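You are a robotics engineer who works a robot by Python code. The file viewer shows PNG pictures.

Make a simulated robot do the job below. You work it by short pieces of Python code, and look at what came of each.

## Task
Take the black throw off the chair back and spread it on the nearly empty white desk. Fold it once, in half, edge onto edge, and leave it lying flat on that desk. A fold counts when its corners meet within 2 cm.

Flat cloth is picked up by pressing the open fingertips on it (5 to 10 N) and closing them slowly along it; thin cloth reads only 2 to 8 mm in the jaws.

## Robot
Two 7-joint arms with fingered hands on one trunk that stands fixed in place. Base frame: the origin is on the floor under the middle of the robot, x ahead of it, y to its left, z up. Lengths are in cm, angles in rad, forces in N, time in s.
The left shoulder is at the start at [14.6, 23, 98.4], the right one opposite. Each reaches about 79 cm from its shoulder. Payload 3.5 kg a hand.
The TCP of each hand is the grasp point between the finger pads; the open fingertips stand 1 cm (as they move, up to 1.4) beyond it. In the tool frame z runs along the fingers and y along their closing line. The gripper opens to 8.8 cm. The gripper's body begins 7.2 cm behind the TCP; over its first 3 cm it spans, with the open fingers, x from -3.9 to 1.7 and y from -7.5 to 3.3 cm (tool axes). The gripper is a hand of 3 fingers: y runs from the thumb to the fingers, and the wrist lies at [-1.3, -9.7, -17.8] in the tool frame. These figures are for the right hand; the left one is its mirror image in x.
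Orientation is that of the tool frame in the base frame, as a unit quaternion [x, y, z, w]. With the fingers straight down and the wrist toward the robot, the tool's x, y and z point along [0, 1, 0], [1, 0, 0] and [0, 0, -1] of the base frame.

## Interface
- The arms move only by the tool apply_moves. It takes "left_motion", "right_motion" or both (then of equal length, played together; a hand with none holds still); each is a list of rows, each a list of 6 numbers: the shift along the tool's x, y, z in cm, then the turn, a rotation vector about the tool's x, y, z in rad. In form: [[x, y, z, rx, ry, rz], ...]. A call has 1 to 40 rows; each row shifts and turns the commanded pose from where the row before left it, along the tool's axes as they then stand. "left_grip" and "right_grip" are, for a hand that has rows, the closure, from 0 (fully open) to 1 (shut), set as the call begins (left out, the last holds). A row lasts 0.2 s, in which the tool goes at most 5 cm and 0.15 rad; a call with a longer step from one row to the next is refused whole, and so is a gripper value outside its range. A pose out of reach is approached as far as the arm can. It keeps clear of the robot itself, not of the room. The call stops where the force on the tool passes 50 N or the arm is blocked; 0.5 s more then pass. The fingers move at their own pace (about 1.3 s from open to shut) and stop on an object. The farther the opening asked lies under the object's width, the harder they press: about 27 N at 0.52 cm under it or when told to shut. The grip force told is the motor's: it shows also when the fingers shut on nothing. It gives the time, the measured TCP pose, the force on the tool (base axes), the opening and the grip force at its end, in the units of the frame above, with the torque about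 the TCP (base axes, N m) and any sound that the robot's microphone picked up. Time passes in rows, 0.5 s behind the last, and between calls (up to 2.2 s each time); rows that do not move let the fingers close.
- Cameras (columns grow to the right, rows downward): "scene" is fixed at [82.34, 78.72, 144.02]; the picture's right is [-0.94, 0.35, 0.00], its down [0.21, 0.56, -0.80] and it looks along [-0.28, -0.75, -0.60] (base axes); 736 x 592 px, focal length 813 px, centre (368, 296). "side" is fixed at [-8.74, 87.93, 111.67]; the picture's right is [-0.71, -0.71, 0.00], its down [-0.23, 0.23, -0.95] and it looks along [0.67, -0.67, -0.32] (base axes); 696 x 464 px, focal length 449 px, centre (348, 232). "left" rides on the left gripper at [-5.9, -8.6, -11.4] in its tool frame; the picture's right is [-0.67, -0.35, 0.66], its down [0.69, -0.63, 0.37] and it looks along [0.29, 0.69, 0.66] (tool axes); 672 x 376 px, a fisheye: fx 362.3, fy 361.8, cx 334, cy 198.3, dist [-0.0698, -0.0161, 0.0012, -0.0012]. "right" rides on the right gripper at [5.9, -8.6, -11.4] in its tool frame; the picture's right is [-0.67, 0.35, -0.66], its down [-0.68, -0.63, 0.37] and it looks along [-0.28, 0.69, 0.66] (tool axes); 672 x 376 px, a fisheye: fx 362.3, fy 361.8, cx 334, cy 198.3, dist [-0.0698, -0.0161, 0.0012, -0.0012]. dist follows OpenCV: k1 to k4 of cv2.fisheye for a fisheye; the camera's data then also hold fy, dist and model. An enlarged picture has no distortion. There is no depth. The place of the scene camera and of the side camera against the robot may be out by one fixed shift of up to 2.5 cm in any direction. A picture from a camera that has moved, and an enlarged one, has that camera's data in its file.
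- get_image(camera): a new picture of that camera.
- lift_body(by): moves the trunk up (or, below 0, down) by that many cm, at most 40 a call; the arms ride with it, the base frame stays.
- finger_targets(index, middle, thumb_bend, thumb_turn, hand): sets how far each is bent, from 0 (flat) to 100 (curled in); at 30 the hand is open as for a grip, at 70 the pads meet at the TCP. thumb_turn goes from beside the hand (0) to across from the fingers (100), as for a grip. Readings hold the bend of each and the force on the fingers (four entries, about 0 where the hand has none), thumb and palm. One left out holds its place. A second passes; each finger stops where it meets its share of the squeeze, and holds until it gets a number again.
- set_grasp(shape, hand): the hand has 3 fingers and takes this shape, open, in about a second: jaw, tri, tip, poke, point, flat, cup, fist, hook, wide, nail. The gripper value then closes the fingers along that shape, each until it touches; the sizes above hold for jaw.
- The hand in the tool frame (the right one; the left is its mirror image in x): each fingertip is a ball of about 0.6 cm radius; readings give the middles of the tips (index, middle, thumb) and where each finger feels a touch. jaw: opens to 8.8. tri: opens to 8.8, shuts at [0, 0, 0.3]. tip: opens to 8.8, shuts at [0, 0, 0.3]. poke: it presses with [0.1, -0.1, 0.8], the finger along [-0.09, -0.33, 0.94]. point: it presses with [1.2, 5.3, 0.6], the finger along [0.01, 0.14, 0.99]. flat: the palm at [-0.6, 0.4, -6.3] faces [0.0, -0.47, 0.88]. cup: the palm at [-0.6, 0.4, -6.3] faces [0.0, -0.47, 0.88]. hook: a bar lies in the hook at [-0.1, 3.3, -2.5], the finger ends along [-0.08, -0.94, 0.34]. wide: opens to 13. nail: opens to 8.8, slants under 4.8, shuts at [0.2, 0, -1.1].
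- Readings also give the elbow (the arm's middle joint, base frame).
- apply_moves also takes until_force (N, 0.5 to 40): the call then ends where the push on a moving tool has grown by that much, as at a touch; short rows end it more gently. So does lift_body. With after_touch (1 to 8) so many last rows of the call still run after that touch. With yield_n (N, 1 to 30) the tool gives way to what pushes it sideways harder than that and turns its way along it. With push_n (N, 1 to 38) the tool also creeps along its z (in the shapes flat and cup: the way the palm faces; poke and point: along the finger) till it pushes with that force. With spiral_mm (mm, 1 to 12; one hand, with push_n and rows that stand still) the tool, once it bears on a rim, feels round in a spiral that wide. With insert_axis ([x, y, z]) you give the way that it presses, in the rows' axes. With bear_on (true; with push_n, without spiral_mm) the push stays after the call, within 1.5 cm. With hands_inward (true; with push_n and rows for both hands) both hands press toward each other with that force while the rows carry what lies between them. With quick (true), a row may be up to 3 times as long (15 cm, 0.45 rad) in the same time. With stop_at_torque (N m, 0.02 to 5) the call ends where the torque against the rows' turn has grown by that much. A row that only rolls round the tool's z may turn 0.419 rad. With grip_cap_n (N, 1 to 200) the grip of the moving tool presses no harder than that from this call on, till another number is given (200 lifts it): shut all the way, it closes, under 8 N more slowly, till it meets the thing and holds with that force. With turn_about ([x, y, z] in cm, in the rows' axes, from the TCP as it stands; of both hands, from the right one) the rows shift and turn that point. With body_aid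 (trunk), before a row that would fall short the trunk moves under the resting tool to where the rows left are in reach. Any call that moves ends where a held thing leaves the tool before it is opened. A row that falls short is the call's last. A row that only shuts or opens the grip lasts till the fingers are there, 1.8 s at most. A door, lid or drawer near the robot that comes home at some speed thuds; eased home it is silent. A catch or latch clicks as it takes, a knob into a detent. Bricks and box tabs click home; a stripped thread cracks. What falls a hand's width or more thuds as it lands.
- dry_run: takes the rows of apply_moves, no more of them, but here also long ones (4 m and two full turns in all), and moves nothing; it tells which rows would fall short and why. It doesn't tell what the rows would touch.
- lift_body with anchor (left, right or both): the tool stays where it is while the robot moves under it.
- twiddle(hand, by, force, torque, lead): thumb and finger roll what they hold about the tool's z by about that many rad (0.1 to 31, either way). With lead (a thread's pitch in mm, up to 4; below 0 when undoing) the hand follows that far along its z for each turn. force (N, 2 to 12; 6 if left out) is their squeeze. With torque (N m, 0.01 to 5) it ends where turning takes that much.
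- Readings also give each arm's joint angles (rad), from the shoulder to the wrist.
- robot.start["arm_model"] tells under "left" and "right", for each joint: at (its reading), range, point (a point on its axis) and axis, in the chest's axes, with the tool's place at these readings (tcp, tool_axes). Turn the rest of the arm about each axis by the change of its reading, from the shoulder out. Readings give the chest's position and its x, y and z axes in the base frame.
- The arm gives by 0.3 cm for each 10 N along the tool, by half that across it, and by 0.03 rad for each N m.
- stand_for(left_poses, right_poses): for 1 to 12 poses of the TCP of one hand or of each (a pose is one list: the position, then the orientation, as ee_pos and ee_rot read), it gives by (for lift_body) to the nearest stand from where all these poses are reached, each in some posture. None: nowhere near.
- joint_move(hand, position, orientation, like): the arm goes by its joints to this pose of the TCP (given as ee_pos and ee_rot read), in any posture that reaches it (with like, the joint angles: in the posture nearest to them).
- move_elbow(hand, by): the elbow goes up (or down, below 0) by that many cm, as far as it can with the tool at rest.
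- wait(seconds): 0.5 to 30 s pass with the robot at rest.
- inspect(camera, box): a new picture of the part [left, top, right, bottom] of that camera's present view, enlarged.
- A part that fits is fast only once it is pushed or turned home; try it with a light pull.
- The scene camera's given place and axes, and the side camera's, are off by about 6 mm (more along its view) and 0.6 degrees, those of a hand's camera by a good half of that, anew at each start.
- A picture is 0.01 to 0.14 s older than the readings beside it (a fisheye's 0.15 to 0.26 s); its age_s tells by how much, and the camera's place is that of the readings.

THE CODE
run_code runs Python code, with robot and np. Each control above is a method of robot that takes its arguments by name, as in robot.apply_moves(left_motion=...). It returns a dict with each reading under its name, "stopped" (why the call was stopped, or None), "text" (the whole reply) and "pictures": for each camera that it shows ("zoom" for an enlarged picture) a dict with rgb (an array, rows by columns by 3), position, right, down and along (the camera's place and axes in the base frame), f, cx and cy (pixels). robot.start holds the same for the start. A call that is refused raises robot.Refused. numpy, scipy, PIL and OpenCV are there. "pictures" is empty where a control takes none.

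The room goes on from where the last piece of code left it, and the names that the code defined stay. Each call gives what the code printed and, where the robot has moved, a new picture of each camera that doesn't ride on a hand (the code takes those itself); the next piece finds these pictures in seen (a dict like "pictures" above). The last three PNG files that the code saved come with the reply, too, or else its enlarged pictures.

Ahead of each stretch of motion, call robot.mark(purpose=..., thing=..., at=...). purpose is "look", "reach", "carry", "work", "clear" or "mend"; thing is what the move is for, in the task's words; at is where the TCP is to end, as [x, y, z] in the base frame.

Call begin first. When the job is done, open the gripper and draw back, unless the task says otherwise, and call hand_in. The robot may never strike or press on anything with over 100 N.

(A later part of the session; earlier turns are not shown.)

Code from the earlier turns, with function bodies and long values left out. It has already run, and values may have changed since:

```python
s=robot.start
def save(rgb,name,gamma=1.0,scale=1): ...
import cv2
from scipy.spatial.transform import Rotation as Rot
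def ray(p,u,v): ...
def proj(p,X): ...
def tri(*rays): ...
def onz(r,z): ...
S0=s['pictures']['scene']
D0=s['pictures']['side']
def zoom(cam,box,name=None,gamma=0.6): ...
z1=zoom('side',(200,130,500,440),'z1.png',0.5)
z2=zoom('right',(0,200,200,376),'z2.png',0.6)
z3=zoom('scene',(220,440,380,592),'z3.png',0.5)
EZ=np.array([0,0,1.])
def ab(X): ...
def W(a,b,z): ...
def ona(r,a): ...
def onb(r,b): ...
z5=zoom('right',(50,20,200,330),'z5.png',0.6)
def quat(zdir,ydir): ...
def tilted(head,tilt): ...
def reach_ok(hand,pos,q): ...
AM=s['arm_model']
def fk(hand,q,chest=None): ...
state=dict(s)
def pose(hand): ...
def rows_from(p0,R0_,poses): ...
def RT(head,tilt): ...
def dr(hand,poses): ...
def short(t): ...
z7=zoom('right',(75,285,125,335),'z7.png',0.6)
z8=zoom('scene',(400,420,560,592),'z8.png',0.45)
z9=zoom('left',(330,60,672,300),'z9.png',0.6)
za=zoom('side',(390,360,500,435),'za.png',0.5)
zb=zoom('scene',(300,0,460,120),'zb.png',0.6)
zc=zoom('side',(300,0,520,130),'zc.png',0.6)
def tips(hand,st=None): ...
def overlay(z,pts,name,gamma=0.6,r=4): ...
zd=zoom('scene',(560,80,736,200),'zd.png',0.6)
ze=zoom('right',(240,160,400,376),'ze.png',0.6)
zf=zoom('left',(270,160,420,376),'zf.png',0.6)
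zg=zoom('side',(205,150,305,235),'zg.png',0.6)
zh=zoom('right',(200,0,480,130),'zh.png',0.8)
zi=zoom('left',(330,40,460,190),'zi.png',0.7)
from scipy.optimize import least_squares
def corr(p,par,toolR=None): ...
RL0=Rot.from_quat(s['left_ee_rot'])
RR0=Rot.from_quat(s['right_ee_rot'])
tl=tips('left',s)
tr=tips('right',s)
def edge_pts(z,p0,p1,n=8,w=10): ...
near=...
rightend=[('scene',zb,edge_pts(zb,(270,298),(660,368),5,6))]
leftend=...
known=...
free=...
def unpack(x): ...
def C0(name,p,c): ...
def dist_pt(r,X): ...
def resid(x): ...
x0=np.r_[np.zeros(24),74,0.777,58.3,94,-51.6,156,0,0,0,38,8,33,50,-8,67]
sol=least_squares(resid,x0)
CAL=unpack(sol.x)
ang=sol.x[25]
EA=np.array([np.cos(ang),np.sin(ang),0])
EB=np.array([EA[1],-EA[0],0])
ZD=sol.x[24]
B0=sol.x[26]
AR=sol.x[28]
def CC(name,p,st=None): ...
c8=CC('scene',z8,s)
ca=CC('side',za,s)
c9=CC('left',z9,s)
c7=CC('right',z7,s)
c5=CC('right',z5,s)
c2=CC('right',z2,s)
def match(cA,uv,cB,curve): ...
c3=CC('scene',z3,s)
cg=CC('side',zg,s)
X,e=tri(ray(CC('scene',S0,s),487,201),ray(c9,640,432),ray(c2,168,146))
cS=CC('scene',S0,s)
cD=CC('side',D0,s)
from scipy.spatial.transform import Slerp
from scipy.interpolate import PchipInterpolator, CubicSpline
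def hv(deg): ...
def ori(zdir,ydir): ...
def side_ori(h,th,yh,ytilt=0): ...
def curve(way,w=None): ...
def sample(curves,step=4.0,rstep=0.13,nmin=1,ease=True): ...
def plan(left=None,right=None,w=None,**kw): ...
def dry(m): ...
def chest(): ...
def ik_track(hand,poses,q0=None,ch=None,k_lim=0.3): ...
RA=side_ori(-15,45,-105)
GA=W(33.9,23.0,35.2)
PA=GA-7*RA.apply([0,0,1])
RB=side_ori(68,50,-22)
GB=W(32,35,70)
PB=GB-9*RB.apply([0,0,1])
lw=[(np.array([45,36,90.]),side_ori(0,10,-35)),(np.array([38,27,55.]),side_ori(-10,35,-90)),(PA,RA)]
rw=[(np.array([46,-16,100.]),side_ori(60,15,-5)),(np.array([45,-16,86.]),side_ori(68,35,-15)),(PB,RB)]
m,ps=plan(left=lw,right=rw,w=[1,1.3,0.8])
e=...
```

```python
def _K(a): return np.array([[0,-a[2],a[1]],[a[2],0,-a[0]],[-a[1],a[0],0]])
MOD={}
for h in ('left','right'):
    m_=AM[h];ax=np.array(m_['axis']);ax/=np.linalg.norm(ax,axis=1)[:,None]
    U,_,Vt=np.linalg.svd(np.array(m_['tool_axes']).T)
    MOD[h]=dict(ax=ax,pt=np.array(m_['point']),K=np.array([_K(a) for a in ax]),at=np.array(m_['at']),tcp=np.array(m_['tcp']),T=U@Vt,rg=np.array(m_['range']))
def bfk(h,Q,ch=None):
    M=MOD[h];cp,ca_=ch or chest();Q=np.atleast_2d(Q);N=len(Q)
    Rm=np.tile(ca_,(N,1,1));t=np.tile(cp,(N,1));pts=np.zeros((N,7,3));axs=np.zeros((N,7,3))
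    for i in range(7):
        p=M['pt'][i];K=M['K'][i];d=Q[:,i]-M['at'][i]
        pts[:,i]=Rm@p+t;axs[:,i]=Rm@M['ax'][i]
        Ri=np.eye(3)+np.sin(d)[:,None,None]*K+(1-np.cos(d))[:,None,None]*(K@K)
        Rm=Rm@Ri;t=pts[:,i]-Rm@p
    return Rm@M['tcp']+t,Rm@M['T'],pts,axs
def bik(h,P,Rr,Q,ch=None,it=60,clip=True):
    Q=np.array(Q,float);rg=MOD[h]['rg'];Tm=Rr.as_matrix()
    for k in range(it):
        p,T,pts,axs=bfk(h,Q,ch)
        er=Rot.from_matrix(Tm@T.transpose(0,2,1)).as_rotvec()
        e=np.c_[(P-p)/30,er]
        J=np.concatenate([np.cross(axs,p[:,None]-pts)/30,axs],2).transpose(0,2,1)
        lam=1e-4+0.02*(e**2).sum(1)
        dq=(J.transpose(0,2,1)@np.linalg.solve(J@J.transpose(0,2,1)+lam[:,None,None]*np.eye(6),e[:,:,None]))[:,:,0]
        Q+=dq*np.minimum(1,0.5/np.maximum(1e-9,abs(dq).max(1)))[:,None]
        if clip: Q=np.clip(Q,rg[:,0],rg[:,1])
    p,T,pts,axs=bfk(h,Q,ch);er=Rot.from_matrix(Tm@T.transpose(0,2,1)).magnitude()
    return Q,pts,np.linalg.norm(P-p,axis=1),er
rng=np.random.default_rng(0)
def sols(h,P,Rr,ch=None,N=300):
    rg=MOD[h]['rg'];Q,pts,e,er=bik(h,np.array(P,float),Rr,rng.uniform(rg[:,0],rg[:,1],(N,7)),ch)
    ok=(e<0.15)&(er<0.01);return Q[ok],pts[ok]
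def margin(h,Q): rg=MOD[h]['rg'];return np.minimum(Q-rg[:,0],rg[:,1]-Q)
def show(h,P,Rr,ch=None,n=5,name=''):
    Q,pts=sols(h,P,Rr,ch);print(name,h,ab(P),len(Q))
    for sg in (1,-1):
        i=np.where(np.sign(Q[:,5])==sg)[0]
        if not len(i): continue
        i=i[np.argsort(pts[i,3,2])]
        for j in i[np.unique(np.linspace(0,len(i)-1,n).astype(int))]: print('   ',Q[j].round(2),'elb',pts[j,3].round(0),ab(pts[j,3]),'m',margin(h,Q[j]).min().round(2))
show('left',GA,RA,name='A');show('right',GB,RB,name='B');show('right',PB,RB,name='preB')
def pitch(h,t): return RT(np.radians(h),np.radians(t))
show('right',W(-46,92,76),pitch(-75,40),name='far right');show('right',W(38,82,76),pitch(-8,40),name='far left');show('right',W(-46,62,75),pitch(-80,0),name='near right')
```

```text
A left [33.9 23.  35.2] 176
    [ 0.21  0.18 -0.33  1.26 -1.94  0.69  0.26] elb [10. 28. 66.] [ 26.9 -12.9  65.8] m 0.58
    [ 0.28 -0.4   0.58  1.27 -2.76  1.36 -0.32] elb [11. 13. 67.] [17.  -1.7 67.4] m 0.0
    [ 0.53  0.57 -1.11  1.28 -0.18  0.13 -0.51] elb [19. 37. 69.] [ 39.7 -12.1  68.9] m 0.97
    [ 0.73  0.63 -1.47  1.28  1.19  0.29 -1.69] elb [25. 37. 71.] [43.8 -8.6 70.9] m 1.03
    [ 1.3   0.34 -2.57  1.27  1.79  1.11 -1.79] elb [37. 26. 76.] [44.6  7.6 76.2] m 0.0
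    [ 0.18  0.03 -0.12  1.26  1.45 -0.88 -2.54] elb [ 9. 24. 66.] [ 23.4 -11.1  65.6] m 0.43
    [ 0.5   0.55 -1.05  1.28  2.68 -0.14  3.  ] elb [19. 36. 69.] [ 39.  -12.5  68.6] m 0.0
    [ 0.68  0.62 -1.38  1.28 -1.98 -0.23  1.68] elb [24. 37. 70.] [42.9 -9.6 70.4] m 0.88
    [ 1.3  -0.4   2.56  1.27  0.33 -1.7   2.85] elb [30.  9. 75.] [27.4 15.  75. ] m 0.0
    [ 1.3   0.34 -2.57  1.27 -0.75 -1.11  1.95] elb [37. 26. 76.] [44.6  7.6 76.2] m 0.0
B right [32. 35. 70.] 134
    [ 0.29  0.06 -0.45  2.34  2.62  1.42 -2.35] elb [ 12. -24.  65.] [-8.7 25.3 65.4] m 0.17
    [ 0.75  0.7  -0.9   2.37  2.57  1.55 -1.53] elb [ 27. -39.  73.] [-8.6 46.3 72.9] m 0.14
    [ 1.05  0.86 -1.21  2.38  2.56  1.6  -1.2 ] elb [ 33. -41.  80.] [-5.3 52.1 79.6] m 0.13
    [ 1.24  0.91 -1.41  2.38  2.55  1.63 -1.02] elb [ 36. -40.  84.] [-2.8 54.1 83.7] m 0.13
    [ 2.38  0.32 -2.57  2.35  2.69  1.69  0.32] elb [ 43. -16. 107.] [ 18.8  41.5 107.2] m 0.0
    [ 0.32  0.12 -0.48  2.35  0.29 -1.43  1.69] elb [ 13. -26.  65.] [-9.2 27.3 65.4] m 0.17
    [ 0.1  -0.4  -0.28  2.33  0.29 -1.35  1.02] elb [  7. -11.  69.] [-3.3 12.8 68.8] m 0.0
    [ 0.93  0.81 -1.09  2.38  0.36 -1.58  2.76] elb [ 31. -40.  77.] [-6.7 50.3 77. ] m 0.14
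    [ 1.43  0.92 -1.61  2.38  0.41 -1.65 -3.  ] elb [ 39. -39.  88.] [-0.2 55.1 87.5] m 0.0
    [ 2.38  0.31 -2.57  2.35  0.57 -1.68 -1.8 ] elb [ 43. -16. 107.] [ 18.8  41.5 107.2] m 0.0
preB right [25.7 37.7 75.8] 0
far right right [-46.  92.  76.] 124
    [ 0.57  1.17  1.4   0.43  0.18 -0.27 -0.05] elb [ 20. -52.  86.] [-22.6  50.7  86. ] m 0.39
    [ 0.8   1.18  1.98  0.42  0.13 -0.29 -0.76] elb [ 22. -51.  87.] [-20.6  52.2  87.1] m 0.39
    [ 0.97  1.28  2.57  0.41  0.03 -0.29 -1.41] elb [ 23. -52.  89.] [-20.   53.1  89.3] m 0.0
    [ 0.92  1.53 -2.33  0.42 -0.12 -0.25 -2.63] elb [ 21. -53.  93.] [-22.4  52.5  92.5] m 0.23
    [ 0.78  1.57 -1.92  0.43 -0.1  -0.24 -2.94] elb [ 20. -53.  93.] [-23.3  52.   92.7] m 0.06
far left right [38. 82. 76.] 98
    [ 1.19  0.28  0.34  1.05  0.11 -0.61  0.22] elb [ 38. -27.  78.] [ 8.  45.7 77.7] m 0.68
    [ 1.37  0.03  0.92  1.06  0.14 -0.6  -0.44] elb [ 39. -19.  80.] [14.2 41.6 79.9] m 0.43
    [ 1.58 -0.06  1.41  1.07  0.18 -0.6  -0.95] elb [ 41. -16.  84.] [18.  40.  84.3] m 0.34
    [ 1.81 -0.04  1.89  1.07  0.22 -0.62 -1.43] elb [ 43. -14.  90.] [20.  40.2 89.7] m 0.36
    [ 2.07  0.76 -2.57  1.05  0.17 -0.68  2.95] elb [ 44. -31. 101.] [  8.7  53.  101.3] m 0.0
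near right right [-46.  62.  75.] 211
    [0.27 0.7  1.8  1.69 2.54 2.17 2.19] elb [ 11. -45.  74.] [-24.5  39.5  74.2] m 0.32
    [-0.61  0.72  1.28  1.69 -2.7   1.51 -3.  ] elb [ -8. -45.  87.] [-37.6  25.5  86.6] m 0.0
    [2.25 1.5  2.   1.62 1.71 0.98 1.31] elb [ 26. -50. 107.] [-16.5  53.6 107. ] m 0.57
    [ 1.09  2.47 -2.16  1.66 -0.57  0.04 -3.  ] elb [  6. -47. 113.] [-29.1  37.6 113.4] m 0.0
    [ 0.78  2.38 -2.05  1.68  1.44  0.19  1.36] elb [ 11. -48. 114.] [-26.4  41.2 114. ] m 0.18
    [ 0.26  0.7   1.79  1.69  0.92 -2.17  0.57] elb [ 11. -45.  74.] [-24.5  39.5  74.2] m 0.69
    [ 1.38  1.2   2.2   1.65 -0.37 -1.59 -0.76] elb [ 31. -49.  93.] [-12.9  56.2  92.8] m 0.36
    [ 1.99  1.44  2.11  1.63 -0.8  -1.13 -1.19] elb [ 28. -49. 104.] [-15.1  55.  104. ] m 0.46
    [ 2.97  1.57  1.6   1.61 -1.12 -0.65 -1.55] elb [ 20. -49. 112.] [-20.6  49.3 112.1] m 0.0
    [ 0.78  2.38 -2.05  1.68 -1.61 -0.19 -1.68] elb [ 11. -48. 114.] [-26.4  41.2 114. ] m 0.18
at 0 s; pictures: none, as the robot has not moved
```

```python
def leanB(yh,lean,leandir=135):
    z=hv(leandir)*np.sin(np.radians(lean))-EZ*np.cos(np.radians(lean)); return ori(z,hv(yh))
for yh,lean,ld in ((20,20,110),(0,25,90),(45,25,135),(-10,35,80)):
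    Rr=leanB(yh,lean,ld);G=W(31,35,69.5)
    show('right',G,Rr,name=f'B {yh} {lean}',n=6)
Rr=leanB(15,22,105);show('right',W(28,38,79),Rr,name='preB',n=7)
show('right',W(20,48,100),pitch(0,20),name='R3');show('right',W(-20,60,115),pitch(-50,50),name='R4');show('right',W(26,72,95),pitch(-10,50),name='R7')
```

```text
71.] [-4.8 44.2 71.4] m 0.25
    [ 1.23  0.96 -1.09  2.28  1.   -1.32  1.77] elb [ 36. -41.  85.] [-3.8 54.8 85.1] m 0.23
    [ 2.21  0.89 -2.2   2.28  0.48 -0.81  2.63] elb [ 42. -33. 106.] [  6.4  53.1 106.3] m 0.24
    [ 2.51  0.57 -2.57  2.26  0.07 -0.77 -2.94] elb [ 41. -23. 113.] [ 13.   45.1 112.8] m 0.0
B 0 25 right [31.  35.  69.5] 118
    [ 0.46 -0.11 -0.3   2.31  2.44  2.01  3.  ] elb [ 17. -19.  66.] [-1.4 24.9 66.1] m 0.0
    [ 0.55  0.14 -0.41  2.31  2.57  2.   -3.  ] elb [ 20. -25.  66.] [-3.6 32.1 66.2] m 0.0
    [ 0.63  0.31 -0.5   2.32  2.67  1.96 -2.78] elb [ 23. -30.  68.] [-4.6 37.3 67.6] m 0.19
    [ 0.38 -0.4  -0.19  2.3   2.33  1.96  2.71] elb [ 14. -11.  68.] [ 1.9 17.4 68.3] m 0.0
    [ 0.38 -0.4  -0.19  2.3   2.33  1.96  2.71] elb [ 14. -11.  68.] [ 1.9 17.4 68.3] m 0.0
    [ 0.82  0.61 -0.71  2.33  2.86  1.84 -2.36] elb [ 29. -36.  73.] [-5.1 46.2 72.9] m 0.0
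    [ 0.49 -0.02 -0.33  2.31  0.68 -2.01  1.29] elb [ 18. -21.  66.] [-2.3 27.5 65.9] m 0.2
    [ 0.38 -0.4  -0.19  2.3   0.47 -1.96  0.86] elb [ 14. -11.  68.] [ 1.9 17.4 68.3] m 0.0
    [ 0.87  0.66 -0.77  2.33  0.89 -1.8   2.  ] elb [ 30. -37.  74.] [-5.  47.7 74.3] m 0.18
    [ 1.61  0.97 -1.57  2.35  0.81 -1.42  2.59] elb [ 40. -39.  93.] [ 0.9 56.  92.8] m 0.16
    [ 2.33  0.7  -2.33  2.34  0.54 -1.12 -3.  ] elb [ 43. -27. 108.] [ 11.1  49.4 108.5] m 0.0
    [ 2.54  0.43 -2.57  2.32  0.37 -1.05 -2.58] elb [ 41. -18. 113.] [ 15.8  41.9 112.7] m 0.0
B 45 25 right [31.  35.  69.5] 166
    [ 0.68 -0.07 -0.01  2.06  2.86  2.38  2.14] elb [ 24. -19.  68.] [ 2.8 30.4 67.5] m 0.0
    [ 0.74  0.33 -0.27  2.06 -2.86  1.91  2.73] elb [ 27. -30.  69.] [-2.5 40.3 69.3] m 0.0
    [ 0.81  0.56 -0.43  2.07 -2.61  1.64  3.  ] elb [ 29. -36.  73.] [-4.5 45.8 72.6] m 0.0
    [ 0.97  0.81 -0.68  2.08 -2.38  1.3  -3.  ] elb [ 32. -40.  79.] [-5.6 51.4 78.6] m 0.01
    [ 2.01  1.04 -2.    2.09 -2.33  0.25 -1.86] elb [ 41. -38. 102.] [  1.8  55.7 102.3] m 0.42
    [ 2.31  0.86 -2.39  2.08  2.28  0.23  0.01] elb [ 42. -32. 109.] [  6.9  52.  108.5] m 0.17
    [ 0.69  0.02 -0.06  2.06  1.51 -2.28  0.8 ] elb [ 24. -22.  67.] [ 1.6 32.4 67.5] m 0.42
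    [ 0.73 -0.4   0.24  2.06  1.46 -2.73  0.73] elb [ 22. -10.  70.] [ 8.2 23.  70. ] m 0.0
    [ 1.05  0.89 -0.8   2.08  1.48 -1.17  0.88] elb [ 34. -41.  81.] [-5.6 53.  81.1] m 0.43
    [ 1.49  1.09 -1.36  2.1   1.38 -0.69  0.97] elb [ 38. -42.  92.] [-3.4 56.7 92. ] m 0.42
    [ 2.2   0.95 -2.24  2.09 -0.03 -0.15  2.43] elb [ 41. -35. 106.] [  4.6  53.9 106.1] m 0.33
    [ 2.43  0.71 -2.57  2.07 -1.   -0.41 -2.56] elb [ 42. -27. 111.] [ 10.1  48.8 111. ] m 0.0
B -10 35 right [31.  35.  69.5] 121
    [ 0.41  0.05 -0.38  2.35  2.58  1.79 -2.81] elb [ 16. -23.  65.] [-5.5 27.5 65.5] m 0.17
    [ 0.56  0.38 -0.55  2.36  2.69  1.77 -2.41] elb [ 21. -32.  68.] [-7.5 37.7 67.6] m 0.16
    [ 0.26 -0.4  -0.22  2.34  2.47  1.74  3.  ] elb [ 11. -11.  68.] [-0.4 15.5 68.3] m 0.0
    [ 0.26 -0.4  -0.22  2.34  2.47  1.74  3.  ] elb [ 11. -11.  68.] [-0.4 15.5 68.3] m 0.0
    [ 0.88  0.76 -0.89  2.37  2.83  1.67 -1.85] elb [ 30. -39.  76.] [-6.6 49.2 75.8] m 0.03
    [ 2.47  0.42 -2.57  2.36  2.84  1.3   0.15] elb [ 42. -18. 111.] [ 16.6  42.5 110.6] m 0.0
    [ 0.4   0.02 -0.37  2.35  0.55 -1.79  1.43] elb [ 15. -23.  65.] [-5.3 26.8 65.5] m 0.17
    [ 0.54  0.33 -0.52  2.36  0.63 -1.77  1.78] elb [ 21. -31.  67.] [-7.3 36.3 67.1] m 0.16
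    [ 0.26 -0.4  -0.22  2.34  0.41 -1.75  0.94] elb [ 11. -11.  68.] [-0.4 15.5 68.3] m 0.0
    [ 1.48  0.97 -1.52  2.39  0.65 -1.51  2.85] elb [ 39. -40.  90.] [-0.7 55.8 89.7] m 0.13
    [ 1.98  0.88 -2.05  2.38  0.56 -1.4  -3.  ] elb [ 43. -34. 100.] [  6.1  54.5 100.2] m 0.0
    [ 2.47  0.42 -2.57  2.36  0.42 -1.3  -2.28] elb [ 42. -18. 111.] [ 16.5  42.6 110.6] m 0.0
preB right [28. 38. 79.] 109
    [ 0.82  0.08 -0.06  2.4   2.3   2.84  2.38] elb [ 28. -23.  69.] [ 3.8 35.8 69.2] m 0.03
    [ 1.01  0.85 -0.47  2.42 -2.86  1.86 -2.55] elb [ 33. -41.  80.] [-5.6 52.6 80.5] m 0.0
    [ 1.31  1.17 -0.86  2.43 -2.62  1.43 -2.1 ] elb [ 35. -45.  91.] [-7.3 56.7 91.1] m 0.08
    [ 1.74  1.31 -1.36  2.45 -2.55  1.12 -1.78] elb [ 36. -45. 100.] [ -6.9  57.  100. ] m 0.07
    [-0.91  2.5   1.24  2.3  -2.44  0.77 -1.53] elb [ 33. -42. 107.] [ -6.8  52.9 107.3] m 0.07
    [-0.65  2.57  0.97  2.31 -2.48  0.62 -1.3 ] elb [ 32. -40. 111.] [ -5.4  51.  111.1] m 0.0
    [ 2.63  1.09 -2.41  2.43 -2.86  0.61 -0.86] elb [ 35. -37. 116.] [ -1.   50.8 115.7] m 0.0
    [ 0.82  0.06 -0.05  2.4   1.71 -2.86  1.79] elb [ 28. -22.  69.] [ 4.  35.4 69.1] m 0.0
    [ 0.82  0.07 -0.06  2.4   1.7  -2.84  1.79] elb [ 28. -22.  69.] [ 3.9 35.7 69.2] m 0.02
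    [ 1.02  0.87 -0.49  2.42  1.45 -1.83  1.78] elb [ 33. -41.  81.] [-5.8 53.  81. ] m 0.1
    [ 1.22  1.1  -0.75  2.43  1.37 -1.52  1.83] elb [ 35. -45.  89.] [-7.2 56.1 88.5] m 0.08
    [ 1.41  1.22 -0.97  2.44  1.31 -1.34  1.88] elb [ 35. -45.  93.] [-7.4 57.  93.4] m 0.08
    [-0.93  2.49  1.26  2.3   1.11 -0.78  2.  ] elb [ 33. -42. 107.] [ -6.9  53.  107. ] m 0.07
    [ 2.75  0.96 -2.57  2.42  0.33 -0.55  2.91] elb [ 35. -33. 119.] [  1.3  47.9 118.5] m 0.0
R3 right [ 20.  48. 100.] 112
    [ 1.6   1.33 -0.33  2.47 -2.86  2.41 -2.77] elb [ 34. -47. 100.] [ -9.2  56.8 100.4] m 0.0
    [ 1.83  1.54 -0.64  2.49 -2.55  2.03 -2.45] elb [ 30. -48. 105.] [-13.4  55.1 105.4] m 0.03
    [-0.34  2.16  1.38  2.36 -2.29  1.57 -2.2 ] elb [ 22. -48. 112.] [-17.9  49.5 111.5] m 0.15
    [ 0.65  2.57  0.27  2.4  -1.85  0.89 -1.88] elb [ 13. -40. 121.] [-19.3  37.8 121. ] m 0.0
    [ 0.65  2.57  0.27  2.4  -1.85  0.89 -1.88] elb [ 13. -40. 121.] [-19.3  37.8 121.1] m 0.0
    [ 1.53  1.16 -0.2   2.47  2.36 -2.8   2.45] elb [ 37. -44.  97.] [-5.6 57.2 97. ] m 0.05
    [ 1.81  1.53 -0.62  2.49  1.95 -2.05  2.05] elb [ 30. -48. 105.] [-13.2  55.2 105.2] m 0.03
    [ 2.29  1.66 -1.19  2.51  1.84 -1.76  1.97] elb [ 26. -49. 110.] [-16.1  52.7 109.7] m 0.01
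    [ 0.61  2.5   0.33  2.4   1.76 -0.98  1.75] elb [ 14. -42. 120.] [-19.5  39.6 120. ] m 0.07
    [ 0.65  2.57  0.27  2.41  1.76 -0.89  1.73] elb [ 13. -40. 121.] [-19.3  37.8 121.1] m 0.0
R4 right [-20.  60. 115.] 116
    [0.36 1.41 1.61 2.29 2.58 2.81 2.22] elb [ 16. -54.  93.] [-27.1  49.3  92.8] m 0.05
    [-0.64  1.21  2.12  2.31 -2.78  1.92 -3.  ] elb [ -1. -52.  97.] [-37.2  36.   96.7] m 0.0
    [-1.15  0.93  2.22  2.33 -2.43  1.35 -2.5 ] elb [-10. -45. 104.] [-38.6  24.6 104.2] m 0.0
    [2.17 0.82 0.93 2.33 1.15 2.86 0.58] elb [ 40. -35. 109.] [  3.9  53.2 108.7] m 0.0
    [2.97 0.34 1.21 2.36 1.61 1.51 0.83] elb [ 29. -18. 125.] [  7.7  33.1 124.9] m 0.0
    [ 0.39  1.41  1.59  2.29  1.96 -2.85  1.6 ] elb [ 16. -54.  93.] [-26.8  49.5  92.8] m 0.01
    [-0.02  1.38  1.83  2.29  1.76 -2.45  1.44] elb [ 10. -54.  93.] [-31.3  45.3  93.3] m 0.22
    [-1.15  0.93  2.22  2.33  1.47 -1.35  1.4 ] elb [-10. -45. 104.] [-38.6  24.6 104.2] m 0.0
    [ 2.29  0.73  0.95  2.34  0.23 -2.56 -0.36] elb [ 40. -32. 112.] [  6.1  50.9 111.6] m 0.17
    [ 2.97  0.34  1.21  2.36 -0.65 -1.51 -1.42] elb [ 29. -18. 125.] [  7.7  33.1 124.9] m 0.0
R7 right [26. 72. 95.] 133
    [1.06 0.23 0.43 2.02 2.75 1.39 2.7 ] elb [ 35. -27.  74.] [ 5.9 43.6 74.5] m 0.12
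    [0.98 0.48 0.25 2.01 2.79 1.39 3.  ] elb [ 34. -34.  75.] [-0.1 47.7 75.3] m 0.0
    [ 0.94  0.72  0.1   2.01  2.84  1.37 -3.  ] elb [ 32. -40.  78.] [-5.3 51.  78. ] m 0.0
    [ 1.96 -0.37  1.6   2.05  2.68  1.31  1.5 ] elb [38. -5. 92.] [23.6 30.3 92.5] m 0.03
    [2.71 0.06 2.57 2.02 2.73 1.21 0.54] elb [ 37. -10. 115.] [ 18.8  32.9 114.6] m 0.0
    [ 1.06  0.26  0.41  2.02  0.4  -1.39  0.38] elb [ 35. -27.  74.] [ 5.4 44.  74.4] m 0.5
    [ 0.93  0.84  0.01  2.01  0.48 -1.35  1.05] elb [ 32. -42.  80.] [-7.7 52.4 80.1] m 0.51
    [ 1.09  1.36 -0.48  2.02  0.5  -1.26  1.64] elb [ 29. -50.  93.] [-14.5  55.8  92.8] m 0.5
    [-1.15  2.25  1.5   1.88  0.41 -1.12  2.12] elb [ 28. -48. 105.] [-14.3  53.3 104.9] m 0.0
    [-0.27  2.57  0.35  1.91  0.39 -1.05  2.73] elb [ 28. -40. 116.] [ -8.4  48.3 115.6] m 0.0
at 0 s; pictures: none, as the robot has not moved
```

```python
def segd(X,p,q):
    X=np.asarray(X);d=q-p;t=np.clip(((X-p)@d)/(d@d),0,1);return np.linalg.norm(X-p-t[...,None]*d,axis=-1)
CH=[(W(31.5,25.8,93),W(55,23.5,92)),(W(55,23.5,92),W(78,25.8,93)),(W(32.2,26,93),W(32.2,32.5,68)),(W(32.2,32.5,68),W(32.2,35,48)),(W(77.5,26,93),W(77.5,32.5,68)),
    (W(30.2,35.5,66),W(30.2,68,66)),(W(79,35.5,66),W(79,68,66)),(W(32,35,48),W(32,75,49))]
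def body(h,pts,p,T):
    # spheres (centre, radius) of arm and hand
    sx=1 if h=='right' else -1;S=[]
    for t in np.linspace(0.3,1,5): S.append((pts[1]+(pts[3]-pts[1])*t,5.3))
    for t in np.linspace(0.2,1,5): S.append((pts[3]+(pts[5]-pts[3])*t,5.3))
    for c,r in (((-1.3,-6,-13),3.8),((5.9,-8.6,-11.4),2.3),((-1,-2.5,-8.5),3.2),((0,1.5,-6),2.2),((0,-4,-5),1.9),((0,4.5,-3),1.6),((0,5,0.2),1.3),((0,-5,0.1),0.8)):
        S.append((p+T@(np.array(c)*[sx,1,1]),r))
    return np.array([c for c,r in S]),np.array([r for c,r in S])
def clear(h,pts,p,T,flap=False):
    C,r=body(h,pts,p,T);dc=np.min([segd(C,a,b)-1.5 for a,b in CH],0)-r
    A_,B_=C@EA,C@EB
    dd=np.sqrt(np.maximum(0,B0-B_)**2+np.maximum(0,AR-A_)**2+np.maximum(0,np.maximum(C[:,2]-ZD,ZD-3-C[:,2]))**2)-r
    df=np.sqrt(np.maximum(0,np.maximum(31.5-A_,A_-79))**2+(B_-23)**2+np.maximum(0,np.maximum(C[:,2]-93,32-C[:,2]))**2)-r
    return dict(chair=round(dc.min(),1),ci=int(dc.argmin()),desk=round(dd.min(),1),di=int(dd.argmin()),flap=round(df.min(),1))
def jpath(h,q0,q1,n=11,verbose=True):
    Q=np.linspace(q0,q1,n);p,T,pts,_=bfk(h,Q)
    dev=segd(p,p[0],p[-1]);cl=[clear(h,pts[i],p[i],T[i]) for i in range(n)]
    if verbose:
        for i in range(n): print('  ',p[i].round(0),ab(p[i]),'elb',pts[i,3].round(0),'wr',pts[i,5].round(0),'dev',dev[i].round(1),cl[i])
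    return dev.max(),min(p[0,2],p[-1,2])-p[:,2].min(),min(c['chair'] for c in cl),min(c['flap'] for c in cl),min(c['desk'] for c in cl)
def best_j(h,P,Rr,filt,n=6):
    Q,pts=sols(h,P,Rr);out=[]
    for q,pt in zip(Q,pts):
        if filt(q) and margin(h,q).min()>0.15: out.append((q,pt[3],jpath(h,state[h+'_joint angles'],q,21,False)))
    out.sort(key=lambda o:o[2][0])
    for q,e,r in [out[i] for i in np.unique(np.linspace(0,len(out)-1,n).astype(int))] if out else []: print('  ',q.round(2),e.round(0),np.round(r,1))
    return out
print('left');o=best_j('left',np.array([38,24,48.]),side_ori(-15,45,-105),lambda q:q[2]+q[4]+q[6]<1)
print('left2');o=best_j('left',np.array([42,30,70.]),side_ori(-15,35,-60),lambda q:q[2]+q[4]+q[6]<2)
print('right');o=best_j('right',W(27,42,82),leanB(40,22,130),lambda q:q[2]+q[4]+q[6]>-1.5)
print('right2');o=best_j('right',W(22,55,95),leanB(30,5,130),lambda q:q[2]+q[4]+q[6]>-1.5)
```

```text
left
   [ 0.16  1.11 -0.7   1.84  2.34 -0.31 -2.72] [12. 50. 80.] [12.8  0.  -1.7 -1.7 34. ]
   [-0.01  0.05  0.36  1.83  1.66 -1.66 -2.09] [ 3. 27. 67.] [19.2  0.  -4.7 -3.8 28.5]
   [ 0.45  1.26 -1.13  1.86  0.4   0.23 -0.9 ] [18. 51. 83.] [22.9  0.  -2.4 -2.2 32.3]
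   [ 0.1   1.06 -0.61  1.84 -1.15  0.38  0.38] [11. 49. 79.] [31.1  0.  -2.  -2.7 28. ]
   [-0.05  0.76 -0.25  1.83 -1.68  0.76  0.49] [ 5. 44. 74.] [32.7  0.  -2.5 -2.7 24.5]
   [-0.07  0.27  0.16  1.83 -2.22  1.37  0.24] [ 2. 33. 69.] [34.2  0.  -4.6 -3.8 24.9]
left2
   [-0.44  1.4   0.24  2.28  2.42 -0.26 -1.75] [ 7. 54. 93.] [ 9.9  0.  -0.4  0.  38.4]
   [ 0.84  1.99 -1.37  2.34  1.11  0.53 -0.71] [ 17.  52. 105.] [12.6  0.   0.7  0.7 38.8]
   [-0.1   0.62  0.46  2.3   1.88 -1.23 -0.95] [ 3. 43. 74.] [13.9  0.  -2.3 -2.1 34.4]
   [-0.47  1.47  0.24  2.28 -0.53  0.21  0.99] [ 8. 54. 95.] [22.2  0.  -0.2 -1.3 38.2]
   [ 0.43  2.   -0.96  2.33 -1.7  -0.57  2.69] [ 18.  52. 105.] [26.   0.   2.4  2.2 41.1]
   [ 0.3   0.03  0.84  2.33 -2.68  2.25  0.92] [12. 27. 65.] [28.7  0.   0.   0.1 39.3]
right
   [ 2.07  1.46 -1.71  2.21  1.91 -0.62  0.71] [ 32. -46. 106.] [14.3  0.   5.5  8.3 18.2]
   [ 1.53  1.41 -1.04  2.2   1.87 -0.95  0.85] [ 32. -48.  99.] [15.2  0.   6.8  9.6 18.2]
   [ 1.24  1.26 -0.66  2.19  1.87 -1.22  0.93] [ 33. -47.  92.] [16.9  0.   7.8  9.9 14. ]
   [ 1.12  1.12 -0.46  2.18  1.87 -1.43  0.99] [ 33. -46.  88.] [18.5  0.   7.9 10.3  9.8]
   [ 0.98  0.72 -0.14  2.17  1.93 -2.    1.16] [ 33. -39.  78.] [23.6  0.   8.8 10.5  4.9]
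   [ 0.97  0.34  0.09  2.17  2.16 -2.67  1.45] [ 33. -29.  73.] [28.9  0.   9.6 11.   7.7]
right2
   [ 1.3   1.17 -0.12  1.95 -2.42  2.14  2.81] [ 34. -46.  93.] [ 7.   0.  16.2 19.3 14.5]
   [ 1.81  1.62 -0.97  1.98  2.2  -1.4   0.78] [ 28. -50. 105.] [18.9  0.  12.7 15.5 20.5]
   [ 0.04  2.38  0.49  1.85  2.59 -0.88  0.27] [ 23. -44. 116.] [27.4  0.  14.4 18.  20.5]
   [ 1.29  0.91  0.08  1.95  2.38 -2.65  1.46] [ 37. -41.  88.] [28.6  0.  13.8 15.6 10.3]
   [ 2.35 -0.25  1.63  1.99 -0.07 -2.71 -0.41] [ 38.  -5. 104.] [63.7  0.   7.6 10.2 20.5]
   [ 2.78 -0.11  2.14  1.98 -0.88 -1.92 -1.04] [ 33.  -6. 115.] [71.8  0.  17.8 20.2 20.5]
at 0 s; pictures: none, as the robot has not moved
```

```python
res=[]
q0=np.array(state['left_joint angles'])
for P in ([36,28,50],[32,34,52],[30,40,60],[34,36,45],[28,36,48],[36,42,70],[26,44,70],[34,30,42]):
  for Rr,nm in ((side_ori(-15,45,-105),'45/-105'),(side_ori(-15,20,-90),'20/-90'),(side_ori(-15,10,-60),'10/-60'),(side_ori(-15,30,-120),'30/-120')):
    Q,pts=sols('left',np.array(P,float),Rr,N=80)
    for q,pt in zip(Q,pts):
        if q[2]+q[4]+q[6]<1.5 and margin('left',q).min()>0.3:
            r=jpath('left',q0,q,15,False)
            if r[0]<18.5: res.append((min(r[2],r[3]),r[0],P,nm,q.round(2),pt[3].round(0)))
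res.sort(key=lambda x:-x[0])
seen_=set()
for r in res:
    k=(tuple(r[2]),r[3],np.sign(r[4][5]))
    if k in seen_: continue
    seen_.add(k);print(np.round(r[0],1),np.round(r[1],1),*r[2:])
    if len(seen_)>20:break
```

```text
4.8 10.1 [36, 42, 70] 30/-120 [-0.57  1.36  0.62  1.99  2.55 -1.37 -1.95] [ 5. 54. 95.]
1.9 13.7 [30, 40, 60] 20/-90 [-0.59  1.25  0.28  1.99  2.43 -0.98 -1.91] [ 2. 52. 92.]
1.8 12.0 [32, 34, 52] 30/-120 [ 0.08  1.53 -0.7   1.97  2.41 -0.49 -2.56] [14. 54. 92.]
1.5 14.8 [36, 42, 70] 45/-105 [-0.4   0.93  0.67  2.    2.51 -1.49 -1.93] [-1. 49. 84.]
1.2 15.8 [30, 40, 60] 45/-105 [-0.61  1.04  0.31  1.94  2.56 -1.06 -2.55] [-3. 50. 89.]
0.8 14.7 [30, 40, 60] 10/-60 [-0.71  1.3   0.29  2.06  2.38 -0.61 -1.56] [ 1. 53. 95.]
0.8 16.1 [30, 40, 60] 30/-120 [-0.37  0.86  0.45  2.03  2.2  -1.64 -1.88] [-1. 47. 82.]
0.7 15.6 [28, 36, 48] 30/-120 [-0.22  1.24 -0.34  1.84  2.18 -0.75 -2.46] [ 6. 52. 86.]
0.5 14.3 [34, 36, 45] 30/-120 [ 0.27  1.34 -0.87  1.65  2.51 -0.61 -2.69] [15. 52. 86.]
-0.1 15.5 [28, 36, 48] 20/-90 [-0.23  1.23 -0.35  1.8   2.42 -0.66 -2.26] [ 6. 52. 86.]
-0.3 12.3 [36, 28, 50] 30/-120 [ 0.36  1.37 -0.88  1.96  1.96 -0.48 -2.07] [17. 53. 87.]
-0.5 14.9 [34, 36, 45] 20/-90 [ 0.08  1.21 -0.58  1.6   2.5  -0.68 -2.26] [12. 52. 83.]
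-1.0 11.8 [36, 28, 50] 20/-90 [ 0.44  1.42 -1.03  1.94  2.42 -0.26 -2.15] [18. 53. 88.]
-1.2 14.3 [32, 34, 52] 10/-60 [-0.23  1.36 -0.36  2.    2.19 -0.26 -1.58] [ 8. 53. 89.]
-1.3 16.7 [28, 36, 48] 10/-60 [-0.29  1.25 -0.37  1.87  2.51 -0.34 -2.  ] [ 5. 52. 87.]
-1.4 16.4 [34, 36, 45] 10/-60 [ 0.02  1.22 -0.58  1.68  2.52 -0.37 -1.93] [10. 52. 84.]
-1.8 16.5 [36, 28, 50] 10/-60 [ 0.19  1.33 -0.75  2.01  1.12 -0.16 -0.49] [14. 53. 86.]
-1.9 13.5 [36, 28, 50] 10/-60 [ 0.46  1.44 -1.12  2.02  2.33  0.1  -1.73] [18. 53. 88.]
-1.9 17.1 [34, 30, 42] 10/-60 [ 0.05  1.02 -0.58  1.69  1.92 -0.33 -1.48] [ 9. 49. 79.]
-2.0 15.4 [34, 30, 42] 30/-120 [ 0.25  1.14 -0.8   1.66  2.09 -0.58 -2.38] [14. 50. 81.]
-2.2 16.0 [32, 34, 52] 20/-90 [-0.24  0.8   0.13  1.92  1.96 -1.24 -1.6 ] [ 1. 46. 78.]
at 0 s; pictures: none, as the robot has not moved
```

```python
def seglist(p0,R0_,way,**kw): return sample([curve([(p0,R0_)]+way)],**kw)[0]
for P1,R1,nm in ((np.array([36,46,88.]),side_ori(0,0,-30),'a'),(np.array([34,44,80.]),side_ori(0,10,-45),'b'),(np.array([32,48,95.]),side_ori(0,0,-30),'c')):
    m,ps=plan(left=[(P1,R1)]);dry(m)
    tr_=ik_track('left',ps['left']);q1=tr_[-1][0];print(nm,q1.round(2),tr_[-1][1][3].round(0),tr_[-1][2])
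    res=[]
    for P in ([37,22,46],[34,30,48],[32,38,55]):
        for Rr,n2 in ((side_ori(-15,45,-105),'45/-105'),(side_ori(-15,25,-105),'25/-105')):
            Q,pts=sols('left',np.array(P,float),Rr,N=60)
            for q,pt in zip(Q,pts):
                if q[2]+q[4]+q[6]<1.5 and margin('left',q).min()>0.3:
                    r=jpath('left',q1,q,15,False)
                    if r[0]<18.5: res.append((min(r[2],r[3]),r[0],r[1],P,n2,q.round(2),pt[3].round(0)))
    res.sort(key=lambda x:-x[0]);seen_=set()
    for r in res:
        k=(tuple(r[3]),r[4],np.sign(r[5][5]))
        if k in seen_: continue
        seen_.add(k);print('   ',np.round(r[:3],1),*r[3:])
```

```text
10 rows: ['left hand would fall short: row 9, 10 (row 9: joint 2 at its end (1 is at the shoulder); short by 1.4 cm and 0.017 rad; another posture of the arm reaches the last pose; with body_aid the robot looks for a place from which the rows are in reach)']
a [ 2.22  2.57 -1.68  2.16  2.47 -1.4  -0.14] [  1.  50. 101.] 1.0799920532692218
    [20.  16.8  0. ] [32, 38, 55] 45/-105 [ 0.92  1.7  -1.94  1.88  0.51  0.88 -1.29] [20. 53. 97.]
    [18.4 17.7  0. ] [32, 38, 55] 25/-105 [ 0.8   1.77 -1.6   1.95 -0.04  0.56 -0.31] [19. 53. 99.]
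    [14.7 17.   0. ] [34, 30, 48] 45/-105 [ 0.78  1.41 -1.75  1.82  0.8   0.65 -1.45] [22. 52. 88.]
    [14.5 16.4  0. ] [34, 30, 48] 25/-105 [ 1.05  1.44 -1.89  1.88  0.54  0.33 -0.7 ] [26. 51. 91.]
    [13.6  9.6  0. ] [34, 30, 48] 25/-105 [ 0.25  1.35 -0.84  1.87  2.28 -0.44 -2.25] [15. 53. 86.]
    [11.9 13.   0. ] [32, 38, 55] 45/-105 [-0.43  1.1   0.04  1.84  2.56 -0.9  -2.69] [ 1. 51. 87.]
    [ 8.5 14.8  0. ] [37, 22, 46] 25/-105 [ 1.03  1.24 -1.76  1.87  1.06  0.1  -1.04] [28. 49. 86.]
    [ 8.5 11.4  0. ] [37, 22, 46] 25/-105 [ 0.73  1.24 -1.36  1.86  1.88 -0.16 -1.85] [24. 50. 84.]
    [ 8.4 16.   0. ] [37, 22, 46] 45/-105 [ 0.71  1.23 -1.52  1.82  1.09  0.38 -1.61] [23. 50. 83.]
    [ 5.8 15.   0. ] [34, 30, 48] 45/-105 [-0.21  0.67  0.    1.79  2.02 -1.03 -2.4 ] [-0. 43. 75.]
    [ 5.  12.3  0. ] [37, 22, 46] 45/-105 [ 0.02  0.85 -0.46  1.8   1.9  -0.53 -2.38] [ 7. 46. 75.]
12 rows: ['left hand would fall short: row 8, 9, 10, 11, 12 (row 8: joint 2 at its end (1 is at the shoulder); short by 2.4 cm and 0.052 rad; another posture of the arm reaches the last pose; with body_aid the robot looks for a place from which the rows are in reach)']
b [ 1.76  2.57 -1.83  2.26  2.72 -0.84 -1.17] [  1.  48. 107.] 2.1350450349205667
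    [21.8 15.1  0. ] [32, 38, 55] 45/-105 [ 0.33  1.71 -1.25  1.88  0.35  0.78 -1.1 ] [17. 54. 96.]
    [21.5 12.6  0. ] [32, 38, 55] 25/-105 [ 1.37  1.73 -2.26  1.93  0.2   0.59 -0.56] [22. 53. 99.]
    [16.2 13.5  0. ] [34, 30, 48] 45/-105 [ 1.08  1.35 -2.15  1.81  0.98  0.84 -1.64] [27. 50. 89.]
    [16.2 11.8  0. ] [34, 30, 48] 25/-105 [ 1.2   1.41 -2.09  1.87  0.76  0.39 -0.92] [28. 50. 92.]
    [16.1  6.3  0. ] [34, 30, 48] 25/-105 [ 0.3   1.37 -0.91  1.87  2.35 -0.41 -2.32] [16. 53. 87.]
    [14.1 10.8  0. ] [32, 38, 55] 25/-105 [-0.3   1.01  0.16  1.9   2.16 -1.24 -1.89] [ 2. 50. 83.]
    [14.  10.9  0. ] [32, 38, 55] 45/-105 [-0.43  1.08  0.05  1.84  2.54 -0.92 -2.67] [ 1. 50. 86.]
    [ 9.5 10.   0. ] [34, 30, 48] 45/-105 [-0.2   0.8  -0.12  1.79  2.11 -0.87 -2.49] [ 1. 45. 77.]
    [ 8.5 14.   0. ] [37, 22, 46] 25/-105 [ 0.93  1.25 -1.63  1.87  0.11  0.05 -0.11] [27. 49. 85.]
    [8.5 8.5 0. ] [37, 22, 46] 25/-105 [ 0.67  1.23 -1.27  1.86  1.8  -0.21 -1.77] [23. 50. 83.]
    [ 8.4 12.8  0. ] [37, 22, 46] 45/-105 [ 0.76  1.23 -1.6   1.82  1.14  0.42 -1.66] [24. 50. 83.]
    [6.  6.7 0. ] [37, 22, 46] 45/-105 [-0.03  0.75 -0.35  1.8   1.82 -0.66 -2.32] [ 5. 44. 74.]
9 rows: ['left hand would fall short: row 8, 9 (row 8: joint 2 at its end (1 is at the shoulder); short by 0.6 cm and 0.017 rad; another posture of the arm reaches the last pose; with body_aid the robot looks for a place from which the rows are in reach)']
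c [ 2.48  2.57 -1.52  2.05  2.72 -1.95  0.17] [ 3. 51. 97.] 1.8654354430523477
    [14.6 12.5  0. ] [32, 38, 55] 25/-105 [-0.29  1.45 -0.19  1.9   2.51 -0.75 -2.32] [ 9. 54. 92.]
    [11.8 13.4  0. ] [34, 30, 48] 25/-105 [ 0.28  1.36 -0.87  1.87  2.31 -0.43 -2.28] [16. 53. 86.]
    [10.2 16.6  0. ] [32, 38, 55] 45/-105 [-0.42  1.03  0.09  1.84  2.49 -0.96 -2.61] [-0. 50. 85.]
    [ 7.6 18.4  0. ] [37, 22, 46] 25/-105 [ 1.06  1.24 -1.8   1.86  1.16  0.12 -1.14] [29. 48. 86.]
    [ 6.  16.4  0. ] [37, 22, 46] 25/-105 [ 0.17  0.91 -0.51  1.84  1.61 -0.81 -1.61] [12. 47. 76.]
    [ 4.6 16.   0. ] [37, 22, 46] 45/-105 [ 0.1   0.96 -0.62  1.81  2.06 -0.37 -2.53] [10. 48. 77.]
at 0 s; pictures: scene, side
```

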